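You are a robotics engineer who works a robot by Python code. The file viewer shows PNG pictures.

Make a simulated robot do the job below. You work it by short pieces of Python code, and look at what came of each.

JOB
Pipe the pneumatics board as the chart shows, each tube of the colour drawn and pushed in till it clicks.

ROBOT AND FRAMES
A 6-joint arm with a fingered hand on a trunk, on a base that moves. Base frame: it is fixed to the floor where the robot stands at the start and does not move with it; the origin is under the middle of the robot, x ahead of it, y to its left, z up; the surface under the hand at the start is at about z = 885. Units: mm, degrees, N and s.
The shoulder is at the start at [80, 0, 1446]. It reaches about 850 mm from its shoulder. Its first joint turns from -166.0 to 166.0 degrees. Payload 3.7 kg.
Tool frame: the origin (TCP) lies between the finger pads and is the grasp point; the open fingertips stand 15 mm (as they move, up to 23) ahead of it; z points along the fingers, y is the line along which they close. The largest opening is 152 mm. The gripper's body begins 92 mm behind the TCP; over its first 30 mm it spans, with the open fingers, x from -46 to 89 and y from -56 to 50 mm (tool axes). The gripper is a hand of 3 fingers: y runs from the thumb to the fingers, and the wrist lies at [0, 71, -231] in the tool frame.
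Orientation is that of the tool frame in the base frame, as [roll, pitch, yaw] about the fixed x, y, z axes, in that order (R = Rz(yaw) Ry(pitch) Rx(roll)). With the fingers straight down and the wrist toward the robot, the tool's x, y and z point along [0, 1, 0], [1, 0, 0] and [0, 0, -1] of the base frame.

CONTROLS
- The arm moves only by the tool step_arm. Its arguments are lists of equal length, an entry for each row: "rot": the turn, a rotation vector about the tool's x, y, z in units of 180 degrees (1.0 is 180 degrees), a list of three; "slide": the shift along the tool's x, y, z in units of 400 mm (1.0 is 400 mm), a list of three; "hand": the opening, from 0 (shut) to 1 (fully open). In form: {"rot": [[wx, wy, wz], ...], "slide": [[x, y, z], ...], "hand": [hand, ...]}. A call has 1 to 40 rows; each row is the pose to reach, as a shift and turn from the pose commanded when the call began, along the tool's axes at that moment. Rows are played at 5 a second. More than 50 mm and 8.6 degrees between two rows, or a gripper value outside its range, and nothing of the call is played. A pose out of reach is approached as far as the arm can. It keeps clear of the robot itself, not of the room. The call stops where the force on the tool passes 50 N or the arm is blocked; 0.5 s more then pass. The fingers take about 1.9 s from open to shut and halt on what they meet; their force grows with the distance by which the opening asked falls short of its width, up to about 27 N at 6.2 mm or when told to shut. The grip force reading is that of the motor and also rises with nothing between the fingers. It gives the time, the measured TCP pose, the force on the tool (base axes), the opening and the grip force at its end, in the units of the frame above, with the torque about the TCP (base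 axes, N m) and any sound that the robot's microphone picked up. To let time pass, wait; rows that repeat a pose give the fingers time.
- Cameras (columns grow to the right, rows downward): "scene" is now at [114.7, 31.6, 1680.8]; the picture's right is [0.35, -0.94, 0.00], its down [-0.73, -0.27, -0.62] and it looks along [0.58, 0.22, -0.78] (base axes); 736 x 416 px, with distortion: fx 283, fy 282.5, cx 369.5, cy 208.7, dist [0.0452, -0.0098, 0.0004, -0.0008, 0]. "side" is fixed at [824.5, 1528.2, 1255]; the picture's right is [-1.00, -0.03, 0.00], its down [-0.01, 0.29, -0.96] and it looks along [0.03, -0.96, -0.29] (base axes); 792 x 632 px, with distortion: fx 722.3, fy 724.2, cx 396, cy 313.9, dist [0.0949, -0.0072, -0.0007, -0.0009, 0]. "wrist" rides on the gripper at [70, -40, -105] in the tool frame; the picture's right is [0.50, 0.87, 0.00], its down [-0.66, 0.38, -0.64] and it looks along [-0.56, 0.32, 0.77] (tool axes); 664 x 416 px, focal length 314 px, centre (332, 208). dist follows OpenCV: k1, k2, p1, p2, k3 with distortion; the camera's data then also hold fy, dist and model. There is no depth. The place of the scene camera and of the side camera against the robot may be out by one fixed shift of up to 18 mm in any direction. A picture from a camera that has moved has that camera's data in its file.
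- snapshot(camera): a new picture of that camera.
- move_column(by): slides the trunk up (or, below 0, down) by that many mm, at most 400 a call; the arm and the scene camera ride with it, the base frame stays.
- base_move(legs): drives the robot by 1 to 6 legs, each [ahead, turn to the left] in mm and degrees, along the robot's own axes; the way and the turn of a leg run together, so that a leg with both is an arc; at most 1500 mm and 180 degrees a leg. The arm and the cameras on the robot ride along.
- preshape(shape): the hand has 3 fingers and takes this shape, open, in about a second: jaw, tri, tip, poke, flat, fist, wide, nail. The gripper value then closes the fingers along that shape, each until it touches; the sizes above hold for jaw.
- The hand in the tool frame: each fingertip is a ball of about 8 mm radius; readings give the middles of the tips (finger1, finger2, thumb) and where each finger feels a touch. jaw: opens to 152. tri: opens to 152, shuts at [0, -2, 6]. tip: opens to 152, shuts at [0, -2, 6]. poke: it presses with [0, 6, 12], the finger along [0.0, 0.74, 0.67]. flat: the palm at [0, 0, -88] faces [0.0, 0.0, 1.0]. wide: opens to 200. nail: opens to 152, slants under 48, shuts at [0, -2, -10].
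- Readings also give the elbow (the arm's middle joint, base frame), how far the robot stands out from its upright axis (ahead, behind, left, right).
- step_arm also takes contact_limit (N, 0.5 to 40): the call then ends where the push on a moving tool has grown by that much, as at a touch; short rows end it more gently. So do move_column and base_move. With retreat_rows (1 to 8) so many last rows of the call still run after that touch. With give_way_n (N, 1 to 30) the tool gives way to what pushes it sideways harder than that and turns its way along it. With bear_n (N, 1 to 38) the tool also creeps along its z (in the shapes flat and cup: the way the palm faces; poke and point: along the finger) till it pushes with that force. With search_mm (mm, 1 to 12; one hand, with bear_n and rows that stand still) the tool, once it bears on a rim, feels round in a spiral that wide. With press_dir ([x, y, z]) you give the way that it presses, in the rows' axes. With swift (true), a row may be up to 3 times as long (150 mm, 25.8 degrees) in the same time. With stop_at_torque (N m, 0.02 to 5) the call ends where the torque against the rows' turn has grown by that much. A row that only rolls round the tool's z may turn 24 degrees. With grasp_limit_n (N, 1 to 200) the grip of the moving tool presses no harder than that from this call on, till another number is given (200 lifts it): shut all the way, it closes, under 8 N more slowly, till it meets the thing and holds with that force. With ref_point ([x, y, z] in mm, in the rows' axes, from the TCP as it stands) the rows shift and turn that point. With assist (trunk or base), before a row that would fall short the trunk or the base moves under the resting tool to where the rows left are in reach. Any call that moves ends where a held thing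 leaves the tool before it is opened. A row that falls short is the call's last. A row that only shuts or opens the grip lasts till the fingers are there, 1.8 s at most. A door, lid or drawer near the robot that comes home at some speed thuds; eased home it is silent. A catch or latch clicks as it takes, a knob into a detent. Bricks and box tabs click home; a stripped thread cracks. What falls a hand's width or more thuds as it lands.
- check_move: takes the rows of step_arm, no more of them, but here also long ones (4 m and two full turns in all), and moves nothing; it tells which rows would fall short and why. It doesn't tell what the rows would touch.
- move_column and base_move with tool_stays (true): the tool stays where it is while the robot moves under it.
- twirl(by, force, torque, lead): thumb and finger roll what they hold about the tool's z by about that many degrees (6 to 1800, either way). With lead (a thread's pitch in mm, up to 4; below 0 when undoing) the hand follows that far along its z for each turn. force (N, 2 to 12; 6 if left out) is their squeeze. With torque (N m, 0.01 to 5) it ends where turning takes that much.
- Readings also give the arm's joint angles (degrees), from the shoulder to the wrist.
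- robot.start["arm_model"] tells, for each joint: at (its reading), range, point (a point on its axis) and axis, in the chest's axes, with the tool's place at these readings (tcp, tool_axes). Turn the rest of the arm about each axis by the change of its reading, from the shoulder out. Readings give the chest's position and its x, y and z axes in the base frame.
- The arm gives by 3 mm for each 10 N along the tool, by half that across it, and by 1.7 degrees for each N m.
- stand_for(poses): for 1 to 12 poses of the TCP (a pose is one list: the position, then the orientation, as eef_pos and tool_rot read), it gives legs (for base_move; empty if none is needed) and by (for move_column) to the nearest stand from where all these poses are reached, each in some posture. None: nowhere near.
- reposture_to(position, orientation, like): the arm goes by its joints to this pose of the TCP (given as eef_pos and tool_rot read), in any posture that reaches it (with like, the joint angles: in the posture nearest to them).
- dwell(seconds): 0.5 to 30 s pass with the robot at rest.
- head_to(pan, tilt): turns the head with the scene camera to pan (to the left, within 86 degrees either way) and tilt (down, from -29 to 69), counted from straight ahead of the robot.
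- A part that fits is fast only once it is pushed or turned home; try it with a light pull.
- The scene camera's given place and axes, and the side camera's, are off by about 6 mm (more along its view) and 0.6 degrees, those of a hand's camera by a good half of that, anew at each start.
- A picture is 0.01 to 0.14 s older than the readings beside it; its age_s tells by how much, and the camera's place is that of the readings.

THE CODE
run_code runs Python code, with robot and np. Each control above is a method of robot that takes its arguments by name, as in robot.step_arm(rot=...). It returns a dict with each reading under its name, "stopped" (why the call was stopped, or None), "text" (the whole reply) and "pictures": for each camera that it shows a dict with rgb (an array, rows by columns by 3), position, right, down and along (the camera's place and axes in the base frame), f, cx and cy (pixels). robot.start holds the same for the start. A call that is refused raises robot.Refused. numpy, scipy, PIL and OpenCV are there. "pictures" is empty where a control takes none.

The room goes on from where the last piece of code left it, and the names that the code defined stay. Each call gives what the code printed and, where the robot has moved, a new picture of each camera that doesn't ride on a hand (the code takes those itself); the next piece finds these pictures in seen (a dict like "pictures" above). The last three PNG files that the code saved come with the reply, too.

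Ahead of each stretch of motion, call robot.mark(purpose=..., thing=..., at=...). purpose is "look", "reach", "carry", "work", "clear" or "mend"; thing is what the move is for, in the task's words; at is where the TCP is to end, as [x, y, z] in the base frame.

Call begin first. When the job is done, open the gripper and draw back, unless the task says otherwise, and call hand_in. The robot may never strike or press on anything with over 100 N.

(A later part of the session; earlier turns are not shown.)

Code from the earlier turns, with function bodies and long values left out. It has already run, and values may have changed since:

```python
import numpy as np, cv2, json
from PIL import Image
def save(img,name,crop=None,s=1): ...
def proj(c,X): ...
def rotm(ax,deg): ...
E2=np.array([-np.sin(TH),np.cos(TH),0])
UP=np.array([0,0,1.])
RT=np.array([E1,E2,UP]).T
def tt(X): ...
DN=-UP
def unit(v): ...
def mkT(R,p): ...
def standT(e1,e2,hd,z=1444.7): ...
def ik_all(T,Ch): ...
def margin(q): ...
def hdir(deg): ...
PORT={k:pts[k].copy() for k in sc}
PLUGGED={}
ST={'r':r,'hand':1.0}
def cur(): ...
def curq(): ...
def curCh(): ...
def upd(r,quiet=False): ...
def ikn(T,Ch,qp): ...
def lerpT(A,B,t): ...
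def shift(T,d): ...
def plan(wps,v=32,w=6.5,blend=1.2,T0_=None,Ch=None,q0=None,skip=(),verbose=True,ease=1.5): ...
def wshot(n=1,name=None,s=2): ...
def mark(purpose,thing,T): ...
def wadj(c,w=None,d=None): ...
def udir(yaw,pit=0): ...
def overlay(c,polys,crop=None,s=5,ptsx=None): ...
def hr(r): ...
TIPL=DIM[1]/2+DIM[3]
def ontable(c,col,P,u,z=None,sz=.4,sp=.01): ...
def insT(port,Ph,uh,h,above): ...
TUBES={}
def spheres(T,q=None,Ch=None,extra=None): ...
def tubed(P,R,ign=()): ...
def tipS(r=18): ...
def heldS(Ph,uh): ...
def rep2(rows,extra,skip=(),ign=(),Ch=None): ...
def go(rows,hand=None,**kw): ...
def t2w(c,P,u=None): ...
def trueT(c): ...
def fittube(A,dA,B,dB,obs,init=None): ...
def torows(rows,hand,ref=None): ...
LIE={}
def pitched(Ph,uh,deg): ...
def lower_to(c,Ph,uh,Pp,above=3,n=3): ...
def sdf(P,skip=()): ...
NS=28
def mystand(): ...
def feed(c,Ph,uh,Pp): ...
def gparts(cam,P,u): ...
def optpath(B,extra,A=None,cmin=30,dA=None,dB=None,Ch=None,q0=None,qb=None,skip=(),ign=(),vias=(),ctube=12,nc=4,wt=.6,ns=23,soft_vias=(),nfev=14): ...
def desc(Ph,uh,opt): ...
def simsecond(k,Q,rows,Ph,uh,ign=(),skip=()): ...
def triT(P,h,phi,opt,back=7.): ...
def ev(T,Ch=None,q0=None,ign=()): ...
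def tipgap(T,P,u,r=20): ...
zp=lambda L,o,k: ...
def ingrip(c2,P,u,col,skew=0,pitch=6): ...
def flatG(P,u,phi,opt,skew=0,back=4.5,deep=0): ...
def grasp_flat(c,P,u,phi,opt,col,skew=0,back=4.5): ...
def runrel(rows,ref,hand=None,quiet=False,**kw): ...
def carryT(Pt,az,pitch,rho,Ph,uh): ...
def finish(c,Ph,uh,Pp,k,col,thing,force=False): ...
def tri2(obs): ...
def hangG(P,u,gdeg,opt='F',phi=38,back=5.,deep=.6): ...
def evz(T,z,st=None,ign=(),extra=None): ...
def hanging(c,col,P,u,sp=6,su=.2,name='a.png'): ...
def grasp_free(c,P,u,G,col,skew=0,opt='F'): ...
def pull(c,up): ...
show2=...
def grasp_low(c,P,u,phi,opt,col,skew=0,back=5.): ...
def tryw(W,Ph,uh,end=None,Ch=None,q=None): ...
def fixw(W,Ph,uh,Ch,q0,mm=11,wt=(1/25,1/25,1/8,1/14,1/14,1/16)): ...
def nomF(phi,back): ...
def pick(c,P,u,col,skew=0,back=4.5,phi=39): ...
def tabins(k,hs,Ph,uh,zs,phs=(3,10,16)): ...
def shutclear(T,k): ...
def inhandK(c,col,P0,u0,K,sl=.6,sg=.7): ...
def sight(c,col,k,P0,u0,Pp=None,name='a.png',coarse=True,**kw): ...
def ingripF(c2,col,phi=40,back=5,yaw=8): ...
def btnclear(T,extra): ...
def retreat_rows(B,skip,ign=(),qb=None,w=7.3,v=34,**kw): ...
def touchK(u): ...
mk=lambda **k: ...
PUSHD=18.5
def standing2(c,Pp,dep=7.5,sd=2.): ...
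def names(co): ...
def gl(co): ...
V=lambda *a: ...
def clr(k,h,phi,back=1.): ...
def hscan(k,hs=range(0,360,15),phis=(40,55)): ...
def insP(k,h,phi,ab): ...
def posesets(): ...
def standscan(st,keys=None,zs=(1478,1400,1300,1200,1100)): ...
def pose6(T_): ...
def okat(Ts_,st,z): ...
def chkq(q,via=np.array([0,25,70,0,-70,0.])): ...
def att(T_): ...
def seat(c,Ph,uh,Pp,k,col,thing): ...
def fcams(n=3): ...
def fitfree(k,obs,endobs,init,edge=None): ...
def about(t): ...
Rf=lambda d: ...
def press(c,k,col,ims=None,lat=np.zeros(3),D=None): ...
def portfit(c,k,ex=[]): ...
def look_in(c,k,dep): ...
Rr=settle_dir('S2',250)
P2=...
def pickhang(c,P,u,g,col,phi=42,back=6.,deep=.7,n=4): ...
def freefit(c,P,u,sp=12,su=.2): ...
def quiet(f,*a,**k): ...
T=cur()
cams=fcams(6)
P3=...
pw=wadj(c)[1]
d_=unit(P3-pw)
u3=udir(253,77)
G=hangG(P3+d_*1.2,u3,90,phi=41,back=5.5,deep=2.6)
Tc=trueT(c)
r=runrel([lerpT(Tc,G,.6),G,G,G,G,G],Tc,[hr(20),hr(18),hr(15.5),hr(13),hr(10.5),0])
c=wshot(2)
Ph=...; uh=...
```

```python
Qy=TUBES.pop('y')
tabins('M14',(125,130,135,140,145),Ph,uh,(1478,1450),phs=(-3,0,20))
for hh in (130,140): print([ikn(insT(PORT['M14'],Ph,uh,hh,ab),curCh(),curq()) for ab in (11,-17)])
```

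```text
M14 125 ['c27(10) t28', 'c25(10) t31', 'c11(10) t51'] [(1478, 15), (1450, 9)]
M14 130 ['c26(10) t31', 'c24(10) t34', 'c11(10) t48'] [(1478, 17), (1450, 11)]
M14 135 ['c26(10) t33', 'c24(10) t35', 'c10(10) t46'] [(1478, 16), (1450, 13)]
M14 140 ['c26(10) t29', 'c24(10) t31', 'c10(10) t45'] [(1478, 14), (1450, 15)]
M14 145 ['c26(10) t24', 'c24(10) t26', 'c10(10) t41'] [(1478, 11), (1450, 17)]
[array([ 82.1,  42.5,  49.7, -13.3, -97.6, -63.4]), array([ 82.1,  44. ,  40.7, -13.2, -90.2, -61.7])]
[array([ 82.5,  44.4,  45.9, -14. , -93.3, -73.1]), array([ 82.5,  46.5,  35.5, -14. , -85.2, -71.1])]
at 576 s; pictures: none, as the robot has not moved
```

```python
TUBES['stub']=np.array([PORT['S2']+UP*z for z in range(31,100,6)])
B=insT(PORT['M14'],*pitched(Ph,uh,1),132,11); qb=ikn(B,curCh(),np.array([82,42,50,-13,-97,-63.])); print(qb)
wps=optpath(B,heldS(Ph,uh),dA=UP-E2*.3,dB=DN+hdir(125)*.8,qb=qb,skip=('M14',),cmin=28,ctube=22,wt=1.5,nc=5,nfev=22,soft_vias=[(.25,V(485,-45,910)),(.5,V(560,50,1000)),(.78,V(575,185,1005))])
rows=plan(wps,skip=('M14',),w=6.5,v=34); rep2(rows,heldS(Ph,uh),('M14',)); del TUBES['stub']
print([tt(T_[:3]@np.r_[Ph+uh*TIPL,1]).round().astype(int).tolist() for T_ in rows],min(btnclear(T_,heldS(Ph,uh)) for T_ in rows))
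R2=simsecond('S2',Rr.X[:NS+1],rows,Ph,uh,skip=('M14',)); print([tt(x).round().astype(int).tolist() for x in R2.X[::3]])
```

```text
[ 82.6  42.4  49.9 -12.6 -96.5 -65.8]
rows 18 min margin 7@11 min clear 19@0 max dq 11 max step [36.9  6.4] end q [ 83  42  50 -13 -97 -66]
 path [[453, -33, 817], [460, -45, 862], [491, -37, 923], [529, -6, 969], [560, 44, 1002], [578, 105, 1025], [575, 169, 1036], [543, 219, 1015], [525, 238, 989]]
 clear [19, 22, 27, 26, 24, 28, 26, 24, 36, 46, 48, 56, 56, 56, 49, 40, 30, 29]
 tubes [178, 177, 175, 174, 171, 164, 145, 125, 103, 79, 57, 35, 19, 18, 25, 25, 23, 23]
[[450, -25, 784], [450, -31, 800], [455, -36, 829], [468, -34, 860], [488, -26, 891], [508, -12, 916], [528, 7, 937], [545, 31, 956], [559, 59, 971], [570, 89, 984], [576, 120, 994], [577, 153, 1002], [570, 183, 1005], [553, 211, 998], [537, 227, 982], [525, 238, 965], [521, 243, 955], [521, 243, 954]] 24.105387883353963
 span,gap,top [(247, 27, 1000), (242, 27, 1003), (232, 27, 1012), (217, 27, 1024), (199, 27, 1042), (181, 27, 1061), (163, 28, 1078), (144, 29, 1094), (126, 30, 1106), (110, 28, 1115), (99, 27, 1120), (93, 22, 1122), (91, 13, 1123), (87, 3, 1122), (84, 2, 1116), (84, 2, 1109), (86, 2, 1107), (86, 2, 1106)]
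[[520, 160, 974], [519, 155, 1005], [516, 148, 1036], [511, 148, 1067], [508, 163, 1094], [507, 191, 1106], [510, 220, 1096], [515, 238, 1071], [519, 243, 1040], [521, 243, 1008], [521, 243, 967]]
at 576 s; pictures: none, as the robot has not moved
```

```python
mark('carry','yellow tube, start valve 2 to main valve 14',B)
r=go(rows,0); c=wshot(3,'b.png'); Ph,uh,Pp=sight(c,'y','M14',Ph,uh)
```

```text
t 580.1 stop: None | tbl [523.3 238.2 987.1] F [ 0.4  0.5 -0.9] open 15.8 grip 26.7 q [ 82  42  50 -13 -97 -66] zc 1478.7
    fingertips: [[11.4, 6.4, 2.6], [-9.4, 5.8, 3.2], [-0.3, -8.5, 3.0]]
    touch: [[5.8, 4.4, 3.4], [-4.7, 4.7, 3.4], [1.5, -3.0, 4.9]]
    joints allow a turn about the tool's z of: [30.0, -100.0]
wrist picture 164
in hand P [ 0.3  1.1 10.9] u [0.009, -0.353, 0.935] phi 20.7 tip [ 0.6 -7.6 34. ] err 0.15 n 36 [0.4 0.3 0.6 0.6 0.4]
in hand P [ 0.1  1.3 11.4] u [0.01, -0.356, 0.934] tip [ 0.3 -7.5 34.4] err 0.14 n 37 [0.4 0.2 0.6 0.6 0.4]
skew -0.6 phi 20.9 lat -0.0 back 3.8 deep 5.9
port [521.5 242.7 942.2] map [520.9 242.8 942.7] err 0.16 n 127 | tip-port [-2.5  1.7 10.3] tilt [-3.5  4.9]
at 580 s; pictures: scene, side, b.png, a.png
```

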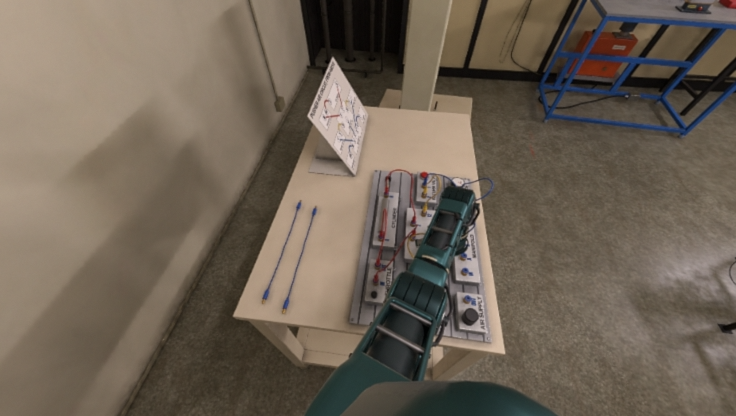

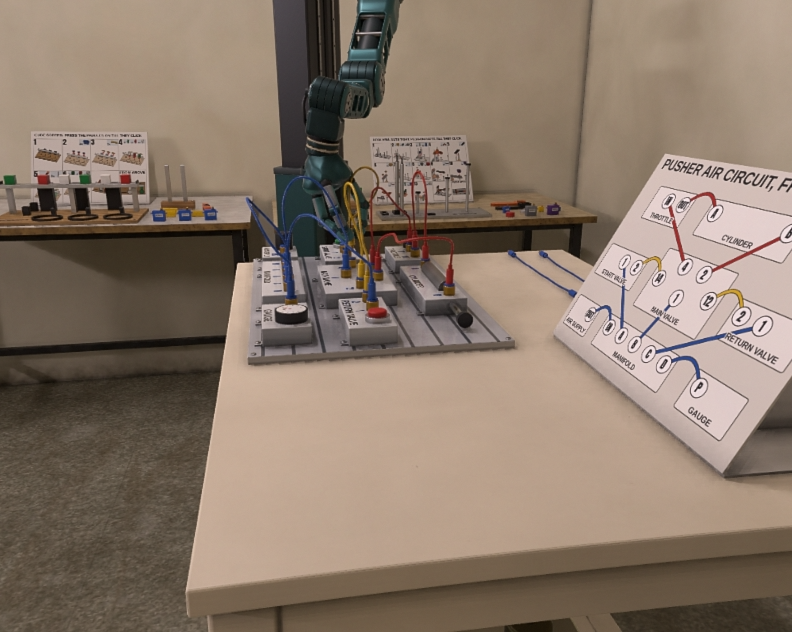

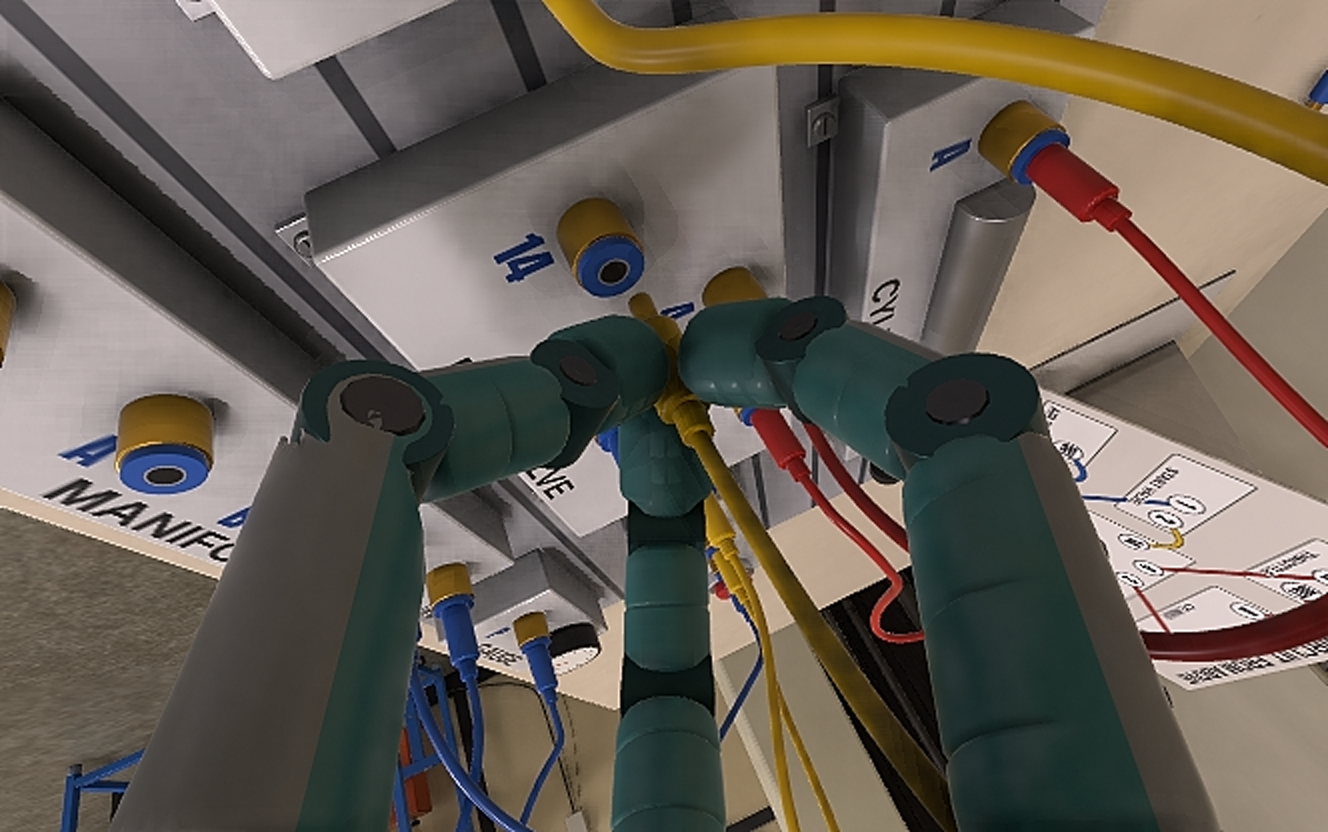

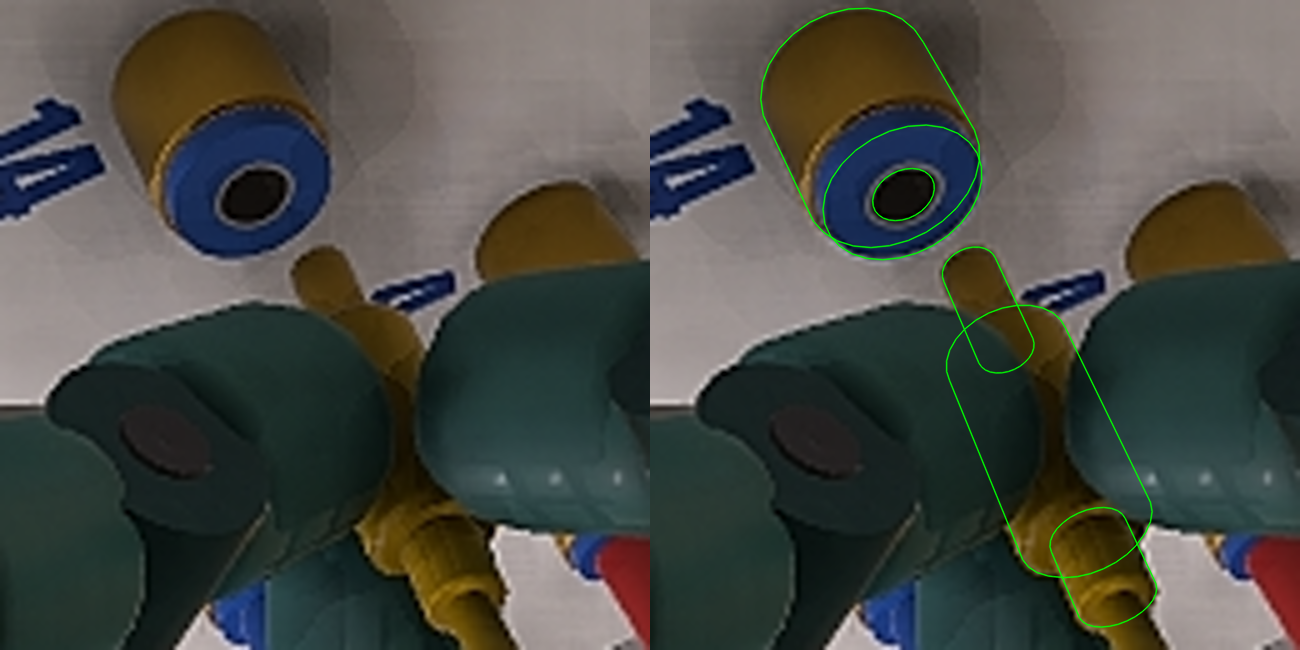

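```python
def finish(c,Ph,uh,Pp,k,col,thing,force=False):
    tip,uw=t2w(c,Ph+uh*TIPL,uh); tilt=np.degrees(np.arccos(-uw[2])); off=np.linalg.norm((tip-Pp)[:2])
    if (tilt>4.5 or off>4) and not force:
        mark('carry',thing,Pp+UP*35); lower_to(c,Ph,uh,Pp,above=4.5,n=4 if tilt>7 else 3)
        c=wshot(3); Ph,uh,Pp=sight(c,col,k,Ph,uh,Pp=None,coarse=False)
        tip,uw=t2w(c,Ph+uh*TIPL,uh); tilt=np.degrees(np.arccos(-uw[2])); off=np.linalg.norm((tip-Pp)[:2])
        if tilt>4.5 or off>3: print('CHECK'); return c,Ph,uh,Pp,False
    c,ok=seat(c,Ph,uh,Pp,k,col,thing); print('seated',ok); return c,Ph,uh,Pp,ok
def seat(c,Ph,uh,Pp,k,col,thing):
    mark('work',thing,Pp+UP*18)
    c,dep=feed(c,Ph,uh,Pp); c=wshot(3); ims=[overlay(c,[],(250,90,400,240),3)]
    Pq,Ps,us=look_in(c,k,max(dep+1,1)); t_=np.degrees(np.linalg.norm(us[:2])); d2=Pq[2]-(Ps+us*TIPL)[2]; LAST.update(Pq=Pq,Ps=Ps,us=us)
    if not(4<dep<9.5) or t_>4.5 or ST['r']['touch'][2] is not None: print('CHECK before push'); return c,False
    return press(c,k,col,ims,D=PUSHD+np.clip(7-d2,0,1.5))
LAST={}
print([ikn(insT(PORT['M14'],Ph,uh,132,ab),curCh(),curq()) for ab in (4,-17)])
c,Ph,uh,Pp,ok=finish(c,Ph,uh,Pp,'M14','y','yellow tube into main valve 14')
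```

```text
[array([ 80.2,  46.7,  40.4, -17.1, -95.8, -61.8]), array([ 80.2,  49. ,  31.1, -17. , -89. , -59.7])]
t 581.1 stop: None | tbl [524.6 240.6 981.2] F [ 0.4 -0.8 -0.8] open 16.4 grip 26.9 q [ 80  47  39 -17 -96 -63] zc 1477.0
    fingertips: [[11.2, 6.3, 3.4], [-9.4, 5.8, 3.2], [0.6, -7.9, 2.2]]
    touch: [[6.3, 4.8, 3.7], [-5.1, 4.9, 3.0], [1.3, -3.3, 4.0]]
    joints allow a turn about the tool's z of: [10.0, -100.0]
wrist picture 165
in hand P [ 0.2  1.6 11.1] u [0.007, -0.378, 0.926] tip [ 0.3 -7.7 33.9] err 0.13 n 37 [0.4 0.2 0.6 0.6 0.4]
skew -0.4 phi 22.2 lat -0.1 back 3.6 deep 5.7
port [521.6 242.5 942.7] map [520.9 242.8 942.7] err 0.14 n 113 | tip-port [-0.1  0.2  5.3] tilt [ 1.1 -1.1]
t 583.5 stop: stopped in row 9: the force on the tool changed by as much as was asked; the commanded pose now lies on the row's line, as far along as the tool got | tbl [524.8 241.2 969.1] F [-0.5  0.3  0.9] open 16.4 grip 27.2 q [ 81  47  37 -16 -92 -62] zc 1477.0
    fingertips: [[11.2, 6.3, 3.4], [-9.4, 5.8, 3.2], [-0.2, -7.0, 1.3]]
    touch: [[5.7, 4.5, 3.1], [-5.7, 5.5, 2.5], [0.8, -2.6, 4.5]]
    joints allow a turn about the tool's z of: [10.0, -100.0]
    stopped in row 9: the force on the tool changed by as much as was asked; the commanded pose now lies on the row's line, as far along as the tool got
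wrist picture 166
stem depth about 8.8
wrist picture 167
port [520.1 242.3 942.3] err 0.10 n 96
standing plug [520.4 244.5 957. ] tilt [-0.1 -7.3] depth 9.8 err 0.16 n 29
skew -5.7 phi 27.2 lat 1.6 back 5.4 deep 3.8
pinch - port [-3.   3.8 20. ]
CHECK before push
seated False
at 583 s; pictures: scene, side, a.png, b.png
```

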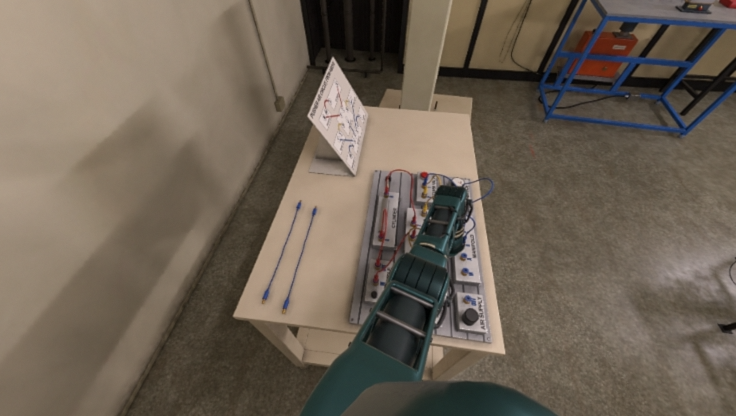

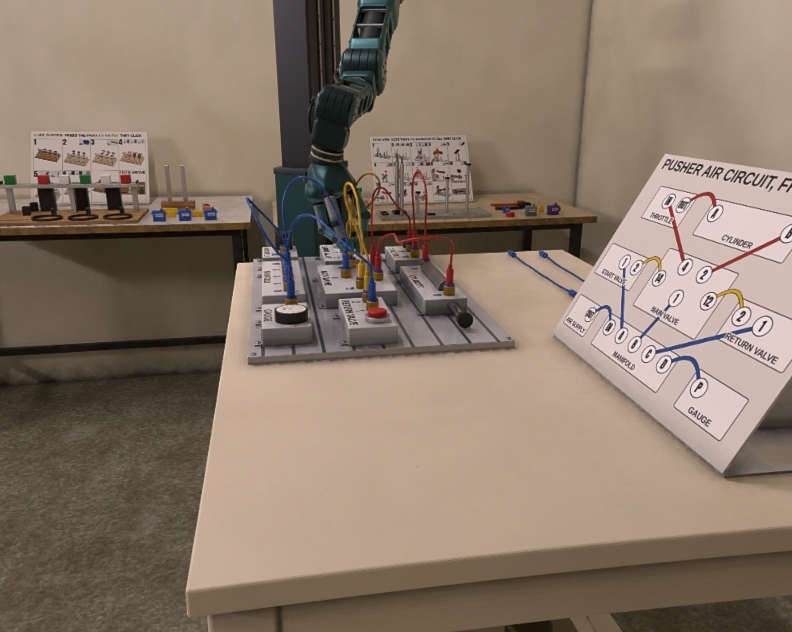

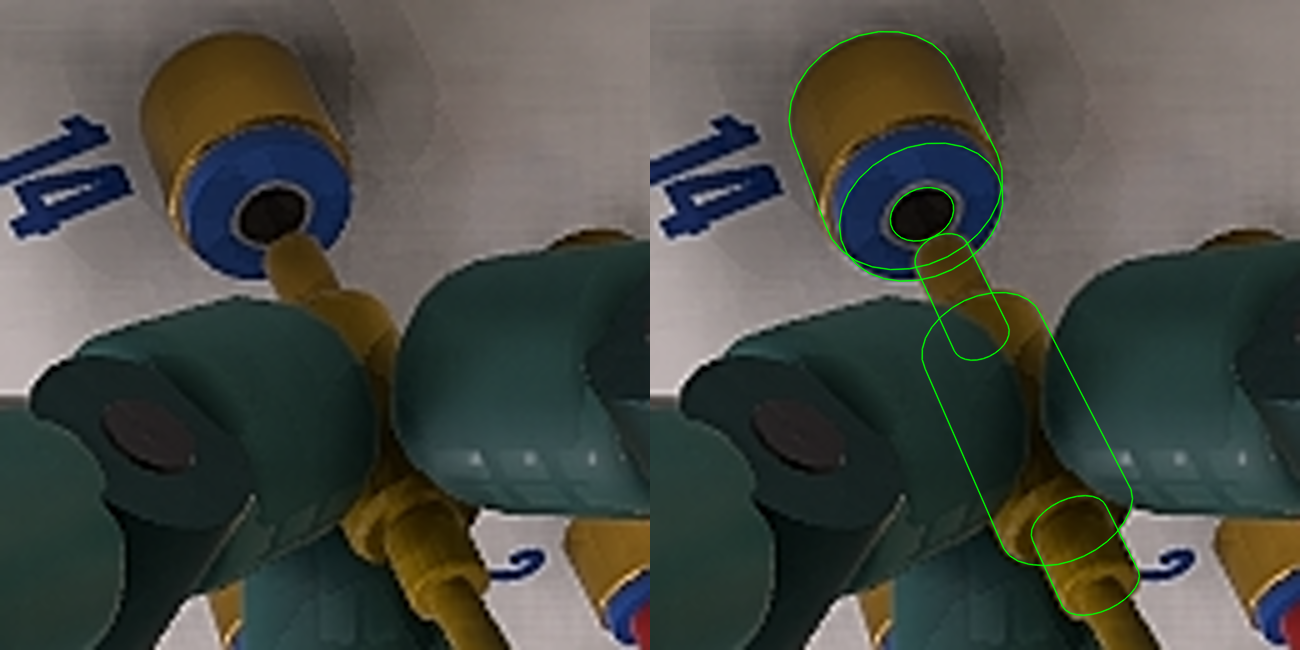

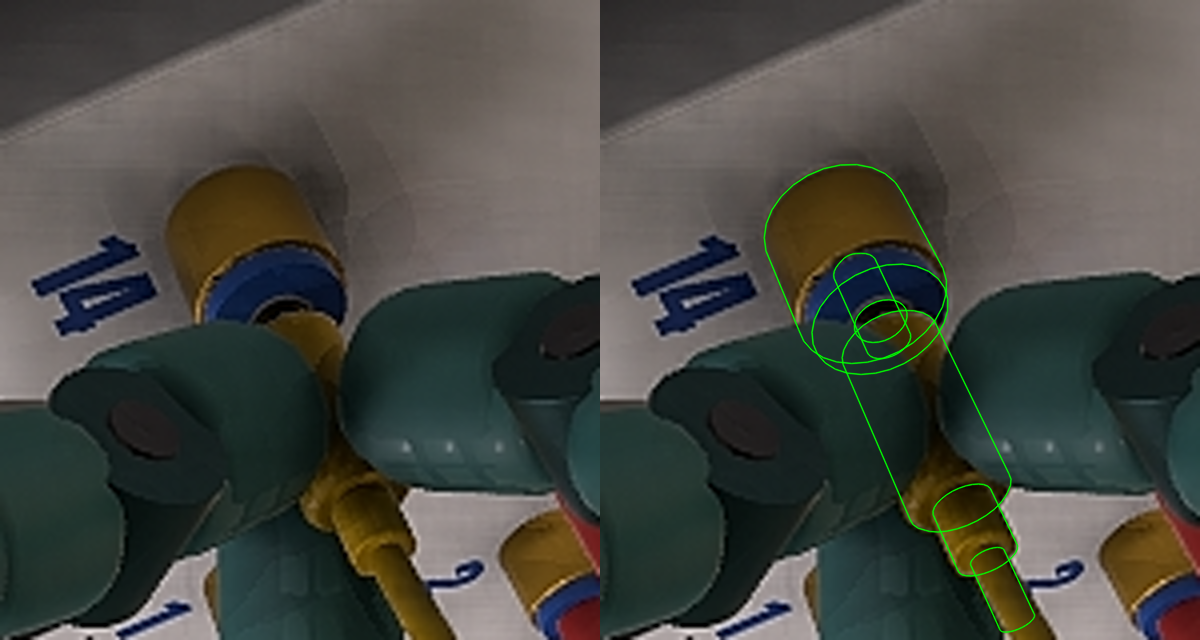

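```python
tip,uw=t2w(c,Ph+uh*TIPL,uh); print((tip-LAST['Pq'])@RT,np.degrees(uw@RT)[:2])
c,ok=press(c,'M14','y',D=18); print(ok)
```

```text
[ 0.6  0.3 -8.4] [ 0.2 -0.1]
t 584.7 stop: None | tbl [527.7 236.9 956.8] F [ 2.7 -6.9 11.6] open 14.0 grip 26.7 q [ 81  49  30 -16 -87 -61] zc 1477.3
    fingertips: [[11.2, 6.3, 3.4], [-9.4, 5.8, 3.2], [-0.6, 0.0, -1.1]]
    touch: [[5.8, 7.8, 6.0], [-4.9, 8.2, 7.0], [0.4, 5.2, 1.1]]
    joints allow a turn about the tool's z of: [0.0, -100.0]
    heard: snap
wrist picture 168
moved [  4.6  -3.1 -11.3]
t 585.8 stop: None | tbl [528.  236.7 958.8] F [ 4.  -0.6 -6.1] open 13.0 grip 26.4 q [ 81  47  34 -17 -90 -62] zc 1477.4
    fingertips: [[11.2, 6.3, 3.4], [-9.8, 5.7, 4.5], [-0.1, 0.4, -0.3]]
    touch: [[5.6, 9.5, 6.9], [-4.3, 8.0, 8.4], [-0.4, 4.8, 2.0]]
    joints allow a turn about the tool's z of: [10.0, -100.0]
wrist picture 169
moved [-0.5  0.6  0.9]
True
at 586 s; pictures: scene, side, b.png
```

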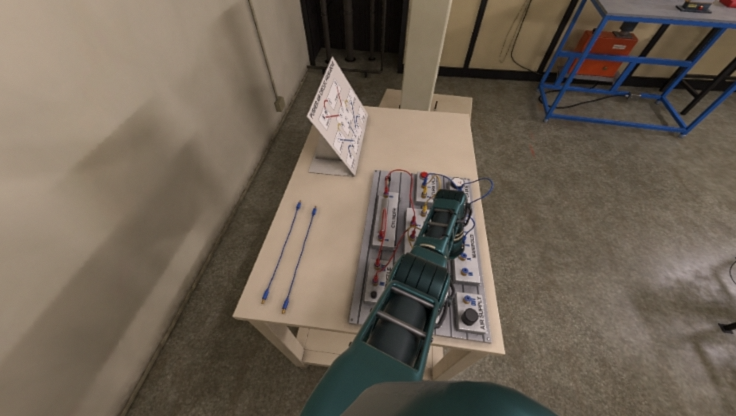

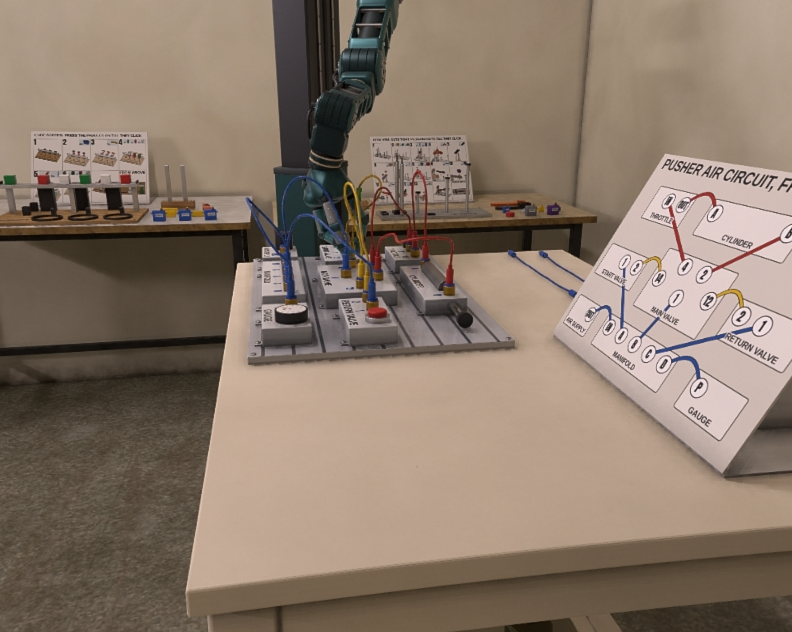

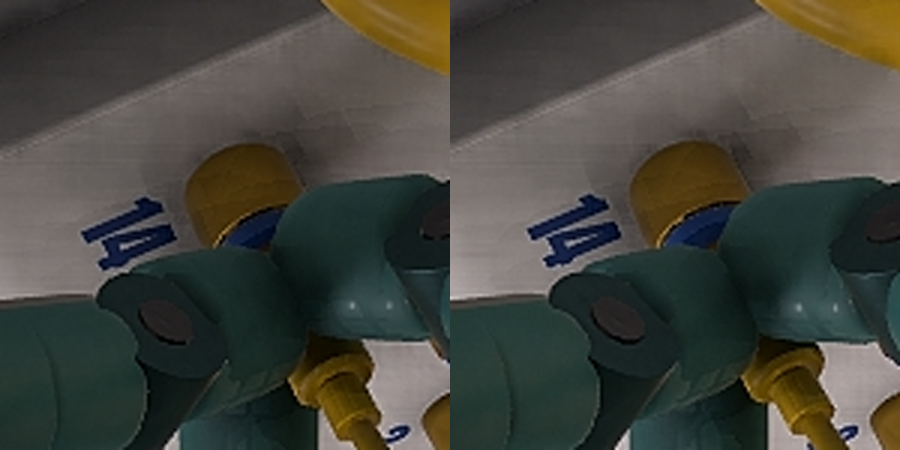

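```python
T=cur(); gh=hdir(132); back=unit(hdir(312)*.75+UP*.66)
Rf=lambda d:rotm(np.cross(UP,gh),-d)
rows=[shift(T,UP*1-gh*1.5),shift(T,UP*5-gh*6),mkT(Rf(2)@T[:3,:3],T[:3,3]+back*26),mkT(Rf(7)@T[:3,:3],T[:3,3]+back*55),mkT(Rf(13)@T[:3,:3],T[:3,3]+back*82),mkT(Rf(16)@T[:3,:3],T[:3,3]+back*96)]
rep2(rows,tipS(20),('M14',)); print([ikn(x,curCh(),curq()).round().tolist() for x in rows[2:]])
mark('clear','yellow tube at main valve 14',rows[-1])
r=go(rows,[hr(16),hr(18),hr(20),hr(20),hr(21),hr(21)])
cams=fcams(); c=wshot(1)
Image.fromarray(overlay(cams[1],[],(300,150,430,300),6)).save('a.png')
Image.fromarray(overlay(cams[0],[],(365,190,465,310),8)).save('b.png')
save(c['rgb'],'c.png',None,1.5)
```

```text
path [[529, 236, 960], [532, 232, 964], [541, 222, 976], [556, 206, 995], [569, 191, 1013], [576, 183, 1022]]
 clear [14, 18, 30, 34, 42, 51]
 tubes [35, 35, 37, 41, 43, 47]
[[84.0, 42.0, 50.0, -15.0, -97.0, -67.0], [88.0, 37.0, 62.0, -11.0, -102.0, -72.0], [93.0, 34.0, 70.0, -6.0, -104.0, -76.0], [96.0, 33.0, 73.0, -3.0, -105.0, -78.0]]
t 587.5 stop: None | tbl [ 574.9  185.3 1024.4] F [ 0.2 -0.2 -0.4] open 26.3 grip 0.1 q [  96   34   72   -2 -105  -78] zc 1478.5
    fingertips: [[17.9, 10.1, 5.8], [-18.2, 10.3, 6.0], [-0.3, -21.2, 6.1]]
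    joints allow a turn about the tool's z of: [30.0, -90.0]
wrist picture 170
at 587 s; pictures: scene, side, a.png, b.png, c.png
```

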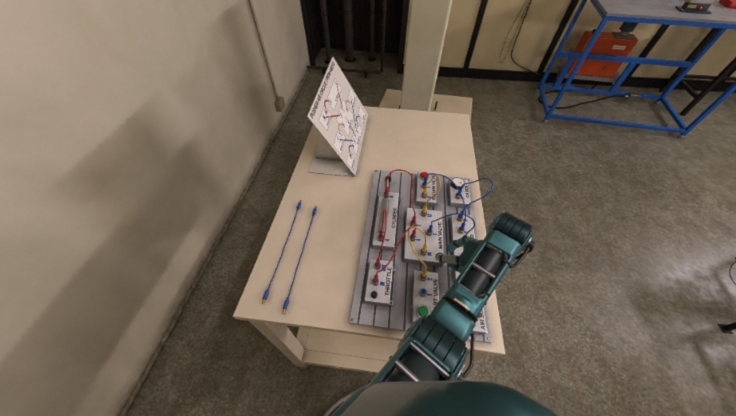

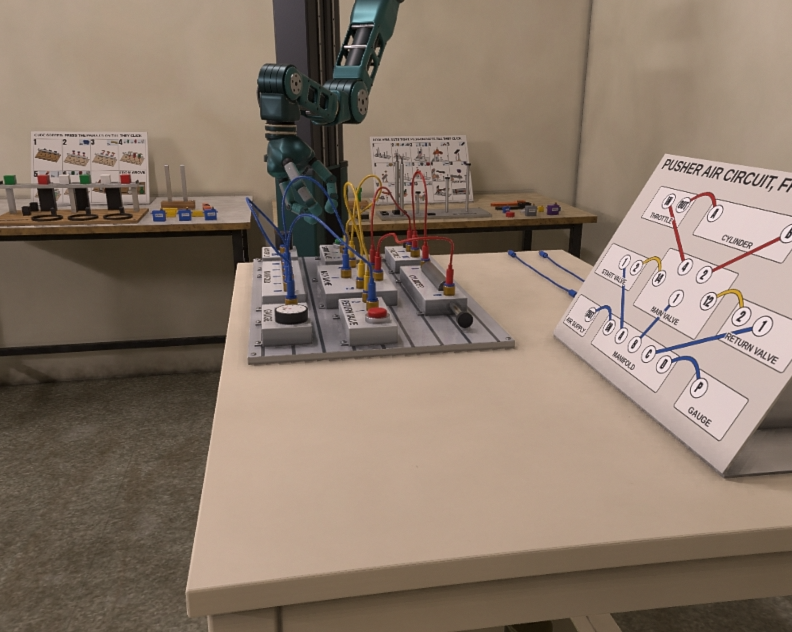

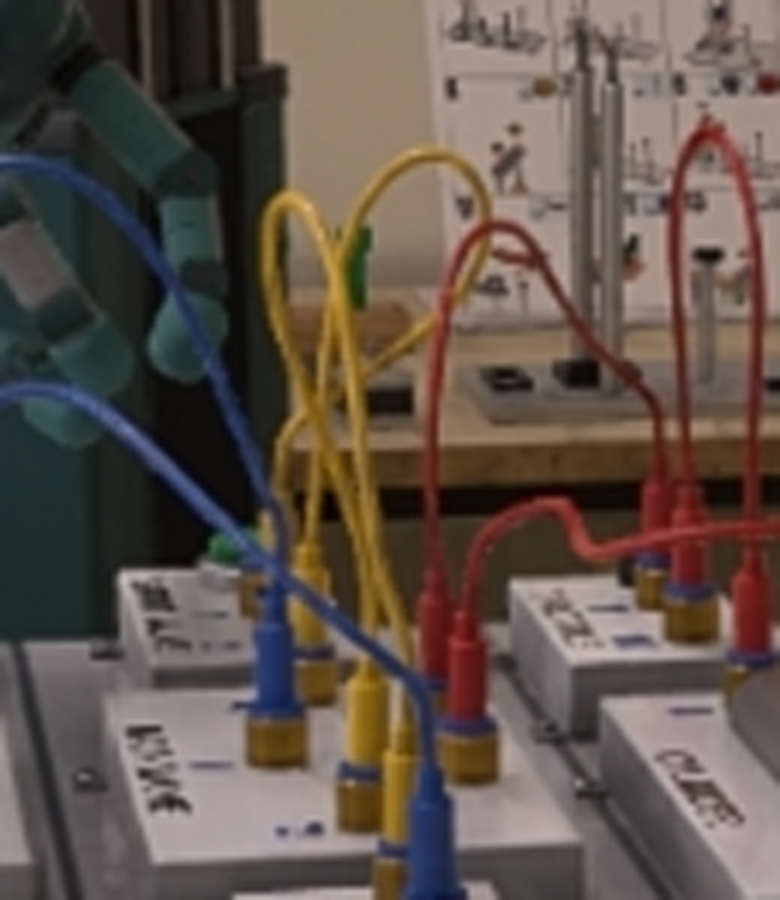

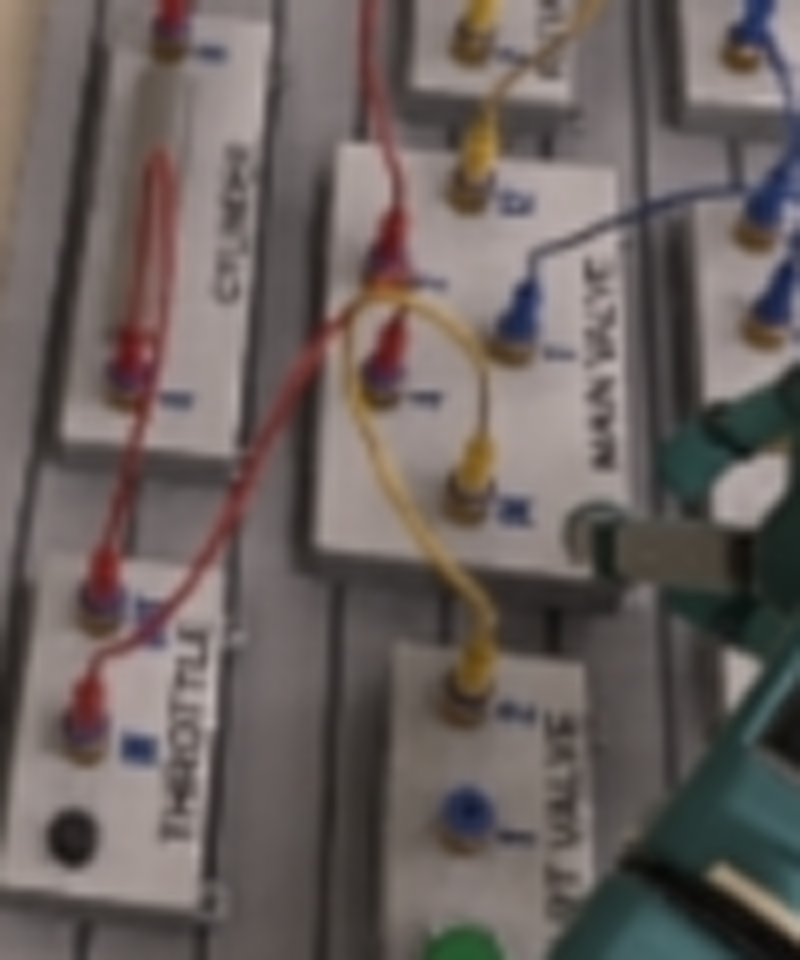

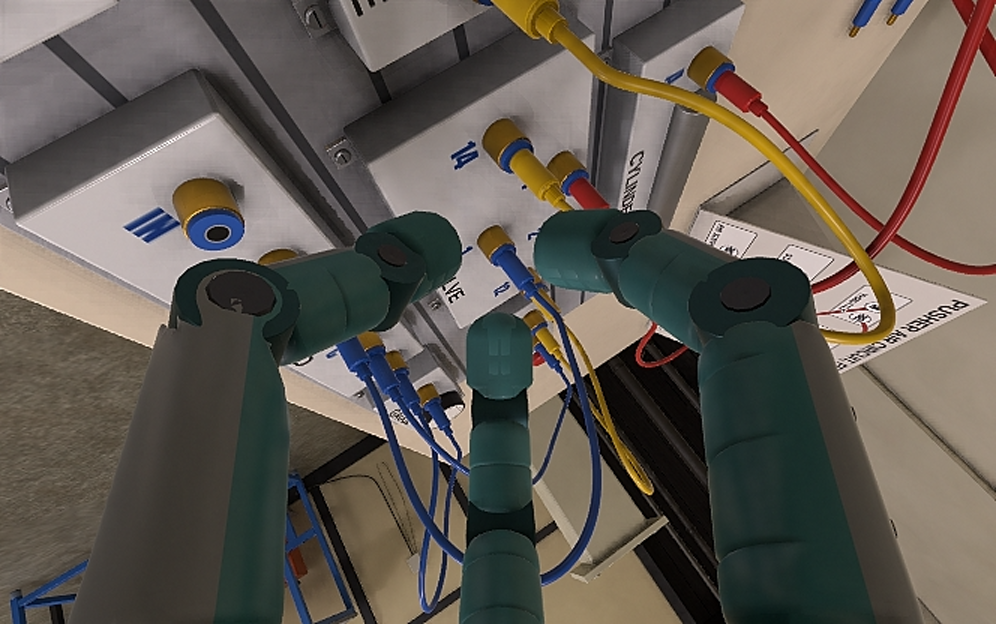

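```python
o1=zp([(492,610),(455,575),(410,515),(370,440),(348,360),(355,305),(390,292),(440,315),(480,355),(485,410)],(365,190),8)
o2=zp([(278,470),(300,420),(400,350),(455,300),(485,240),(478,180),(435,153),(385,180),(350,235),(325,340),(315,480)],(300,150),6)
TUBES['y2']=fittube(PORT['S2']+UP*31,UP,PORT['M14']+UP*31,UP,[(cams[0],o1),(cams[1],o2)],init=np.array([V(500,175,1020),V(465,180,1060),V(465,205,1100),V(500,230,1085),V(518,243,1030)]))
hscan('S1',hs=range(120,190,10),phis=(42,50)); PLUGGED['S1']='x'; hscan('A',hs=range(110,180,10),phis=(22,35,47)); del PLUGGED['S1']
for z in (1360,1320,1280,1240):
    for sk in (-10,0,10):
        G=flatG(*LIE['b2_l'],40,'F',sk,4); Ch=standT(*mystand(),z); s_=ik_all(G,Ch)
        if s_:
            q=s_[0]; P_,R_=spheres(G,q,Ch); print(z,sk,q.round().astype(int).tolist(),round(margin(q)),'arm clear',(sdf(P_[-4:])-R_[-4:]).round().tolist(),'tubes',round(tubed(P_,R_).min()))
```

```text
tube [[520, 160, 974], [507, 171, 1006], [481, 194, 1026], [462, 215, 1056], [467, 224, 1088], [496, 224, 1076], [510, 231, 1041], [517, 240, 1003]] len 297 cost 32
S1
  phi 42 130:10/33 140:16/28 150:12/23 160:11/18 170:9/13 180:5/9
  phi 50 140:13/31 150:5/26 160:5/21 170:11/15 180:6/10
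A
  phi 22 110:16/27 120:19/27 130:22/25 140:18/19 150:13/12 160:10/5 170:7/-2
  phi 35 110:8/41 120:12/36 130:17/32 140:23/27 150:18/22 160:13/16 170:9/9
  phi 47 110:2/43 120:7/41 130:13/36 140:15/31 150:15/26 160:15/21 170:12/16
1360 10 [39, 40, 30, -144, -24, -33] 10 arm clear [174.0, 149.0, 129.0, 101.0] tubes 148
1320 0 [34, 39, 42, -107, -29, -70] 22 arm clear [137.0, 116.0, 107.0, 90.0] tubes 160
1320 10 [39, 35, 50, -112, -15, -67] 30 arm clear [124.0, 104.0, 98.0, 86.0] tubes 139
1280 -10 [31, 43, 43, -95, -42, -83] 23 arm clear [113.0, 99.0, 95.0, 85.0] tubes 168
1280 0 [34, 36, 55, -87, -28, -93] 35 arm clear [95.0, 80.0, 82.0, 78.0] tubes 160
1280 10 [39, 33, 61, -73, -14, -108] 41 arm clear [87.0, 71.0, 75.0, 75.0] tubes 135
1240 -10 [31, 41, 54, -84, -42, -99] 34 arm clear [73.0, 65.0, 72.0, 73.0] tubes 168
1240 0 [34, 36, 64, -71, -30, -111] 44 arm clear [61.0, 50.0, 61.0, 67.0] tubes 157
1240 10 [39, 33, 70, -47, -19, -134] 38 arm clear [55.0, 42.0, 56.0, 65.0] tubes 133
at 587 s; pictures: none, as the robot has not moved
```

```python
DZ=180; Gb=flatG(*LIE['b2_l'],40,'F',0,4); B=shift(Gb,UP*(20+DZ)); qb=ikn(B,curCh(),np.array([34,37,50,-95,-28,-83.])); print(qb)
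wps=optpath(B,tipS(22),dA=UP-E2*.15,dB=hdir(140)+DN*.6,qb=qb,cmin=45,ctube=32,wt=2.5,nc=5,nfev=25,soft_vias=[(.25,V(560,170,1130)),(.6,V(380,250,1180))])
rows=plan(wps,blend=.8,w=7.5,v=42); rep2(rows,tipS(22))
print(len(rows)); print(robot.check_move(**torows(rows[:40],hr(20)))['text'])
```

```text
[ 34.3  36.3  55.6 -86.5 -28.  -94. ]
rows 22 min margin 7@4 min clear 66@0 max dq 9 max step [41.2  8.2] end q [ 34  36  56 -86 -28 -94]
 path [[575, 185, 1027], [568, 187, 1069], [520, 213, 1124], [422, 256, 1158], [330, 289, 1159], [244, 319, 1149], [173, 352, 1128], [137, 378, 1104]]
 clear [53, 61, 72, 85, 100, 116, 135, 150, 168, 164, 162, 163, 166, 173, 183, 195, 208, 219, 205, 185, 172, 170]
 tubes [40, 44, 47, 52, 46, 40, 33, 30, 44, 39, 34, 46, 65, 90, 110, 127, 144, 156, 170, 185, 196, 199]
22
every row is in reach
fingertips at the last pose, as now bent (base frame): [[561.0, 259.0, 1094.0], [526.0, 251.0, 1094.0], [539.0, 275.0, 1117.0]]
at 587 s; pictures: scene, side
```

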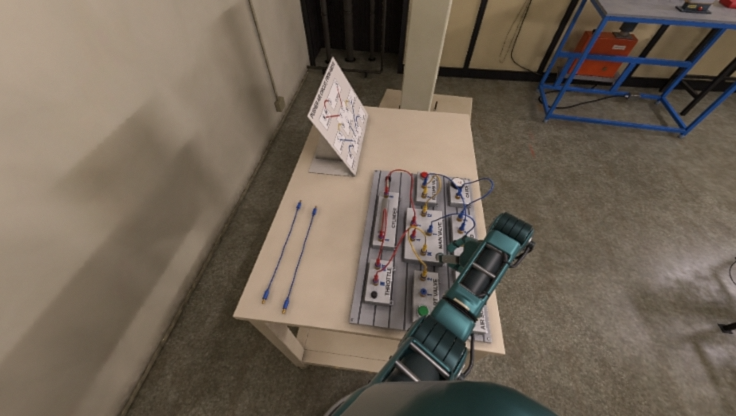

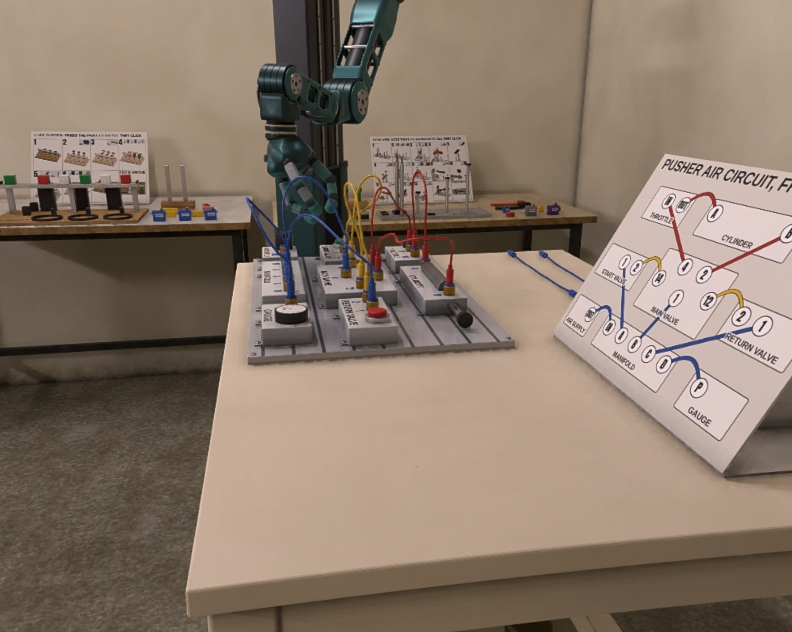

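```python
mark('reach','blue tube for the start valve',Gb)
r=go(rows,hr(21))
if not r['stopped']:
    dz=cur()[2,3]-(Gb[2,3]+19); r=upd(robot.move_column(by=-float(round(dz,1))))
    c=wshot(3); P,u=ontable(c,'b',*LIE['b2_l']); show2(c,P,u)
```

```text
t 592.3 stop: None | tbl [ 136.9  377.8 1104.6] F [-0.1 -0.2 -1. ] open 26.3 grip 0.0 q [ 34  36  55 -87 -28 -94] zc 1478.5
    fingertips: [[17.9, 10.1, 5.8], [-18.2, 10.3, 6.0], [-0.3, -21.2, 6.1]]
    joints allow a turn about the tool's z of: [80.0, -10.0]
t 595.0 stop: None | tbl [137.4 378.3 924.2] F [ 0.4 -0.1 -0.9] open 26.3 grip 0.0 q [ 34  36  55 -87 -28 -94] zc 1296.8
    fingertips: [[17.9, 10.1, 5.8], [-18.2, 10.3, 6.0], [-0.3, -21.2, 6.1]]
wrist picture 171
plug at [137.1 382.9 891.2] yaw 90.3 pitch 0.1 err 0.12 n 82
at 595 s; pictures: scene, side, a.png
```

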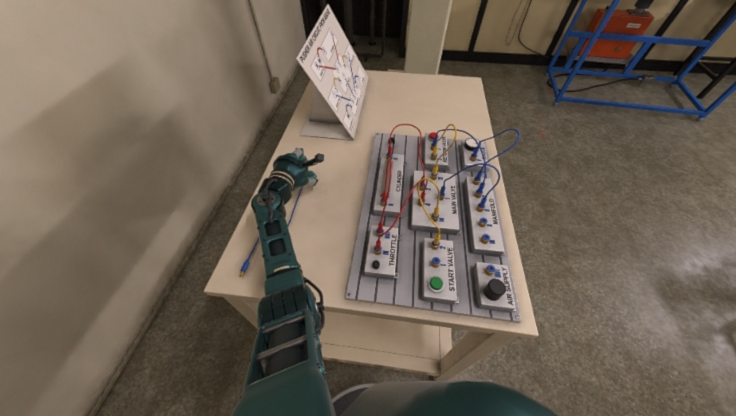

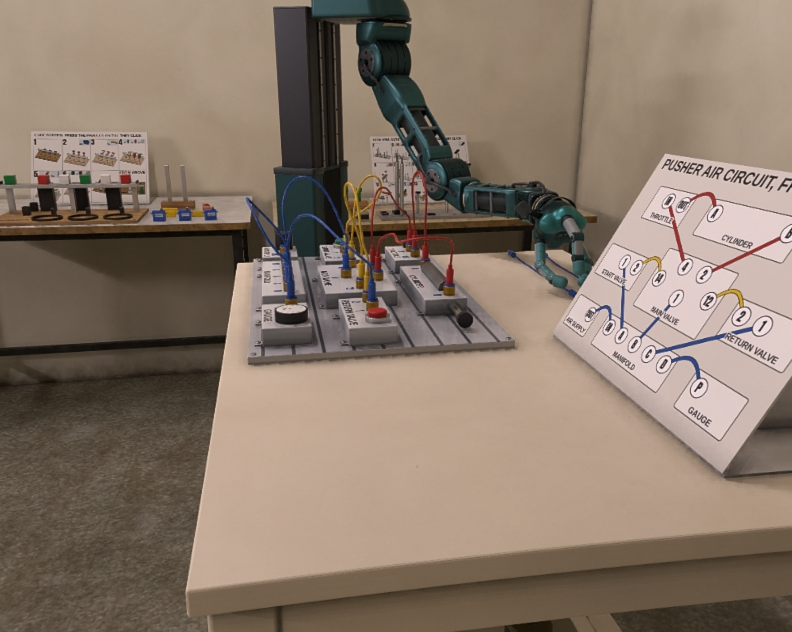

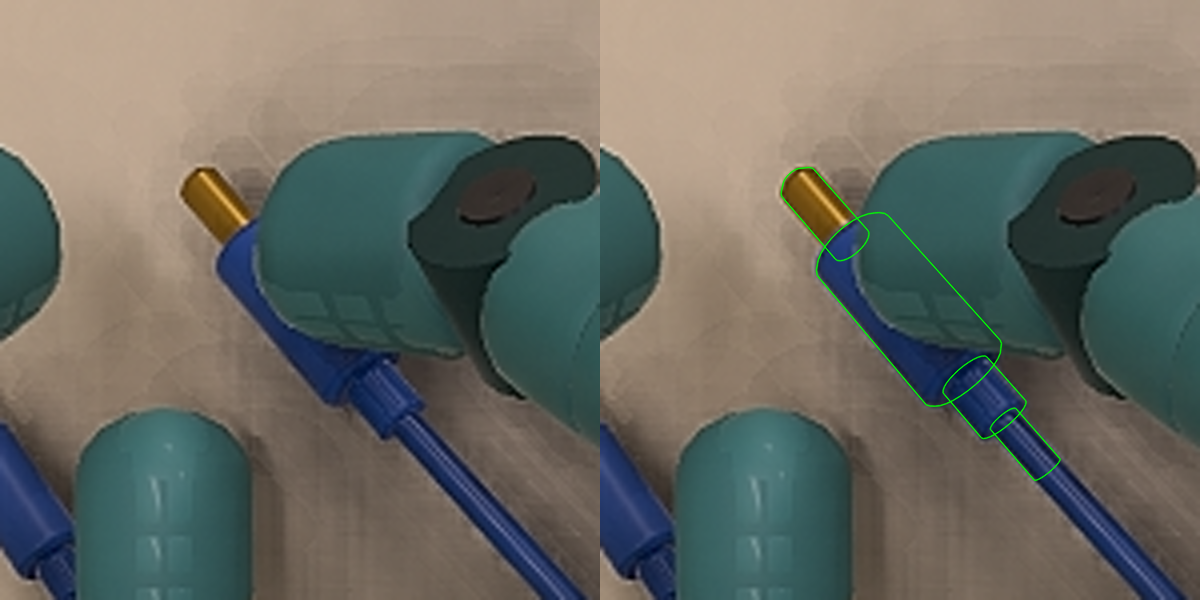

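```python
c,Ph,uh=pick(c,P,u,'b',skew=0,back=4.,phi=39)
```

```text
('m29 c15 t159', [34, 37, 50, -99, -28, -81])
t 601.9 stop: None | tbl [136.5 377.5 903.7] F [0.7 0.1 3.4] open 17.7 grip 27.4 q [  34   37   50 -100  -28  -80] zc 1297.4
    mean force: [-0.41, -0.47, 3.45]
    fingertips: [[10.4, 6.1, 2.7], [-10.3, 6.3, 2.8], [0.5, -0.3, -3.5]]
    touch: [[5.9, 8.0, 9.5], [-4.5, 7.8, 8.4], -]
    joints allow a turn about the tool's z of: [60.0, -20.0]
wrist picture 172
in hand P [ 0.8  5.4 13.7] u [0.015, -0.616, 0.787] phi 38.1 tip [ 1.1 -9.8 33.1] err 0.12 n 57 [0.3 0.2 0.5 0.7 0.5]
in hand P [ 0.7  5.5 13.9] u [0.016, -0.618, 0.786] tip [ 1.  -9.8 33.3] err 0.13 n 57 [0.3 0.2 0.5 0.6 0.5]
skew -0.9 phi 38.2 lat -0.5 back 4.8 deep -0.3
at 602 s; pictures: scene, side, a.png
```

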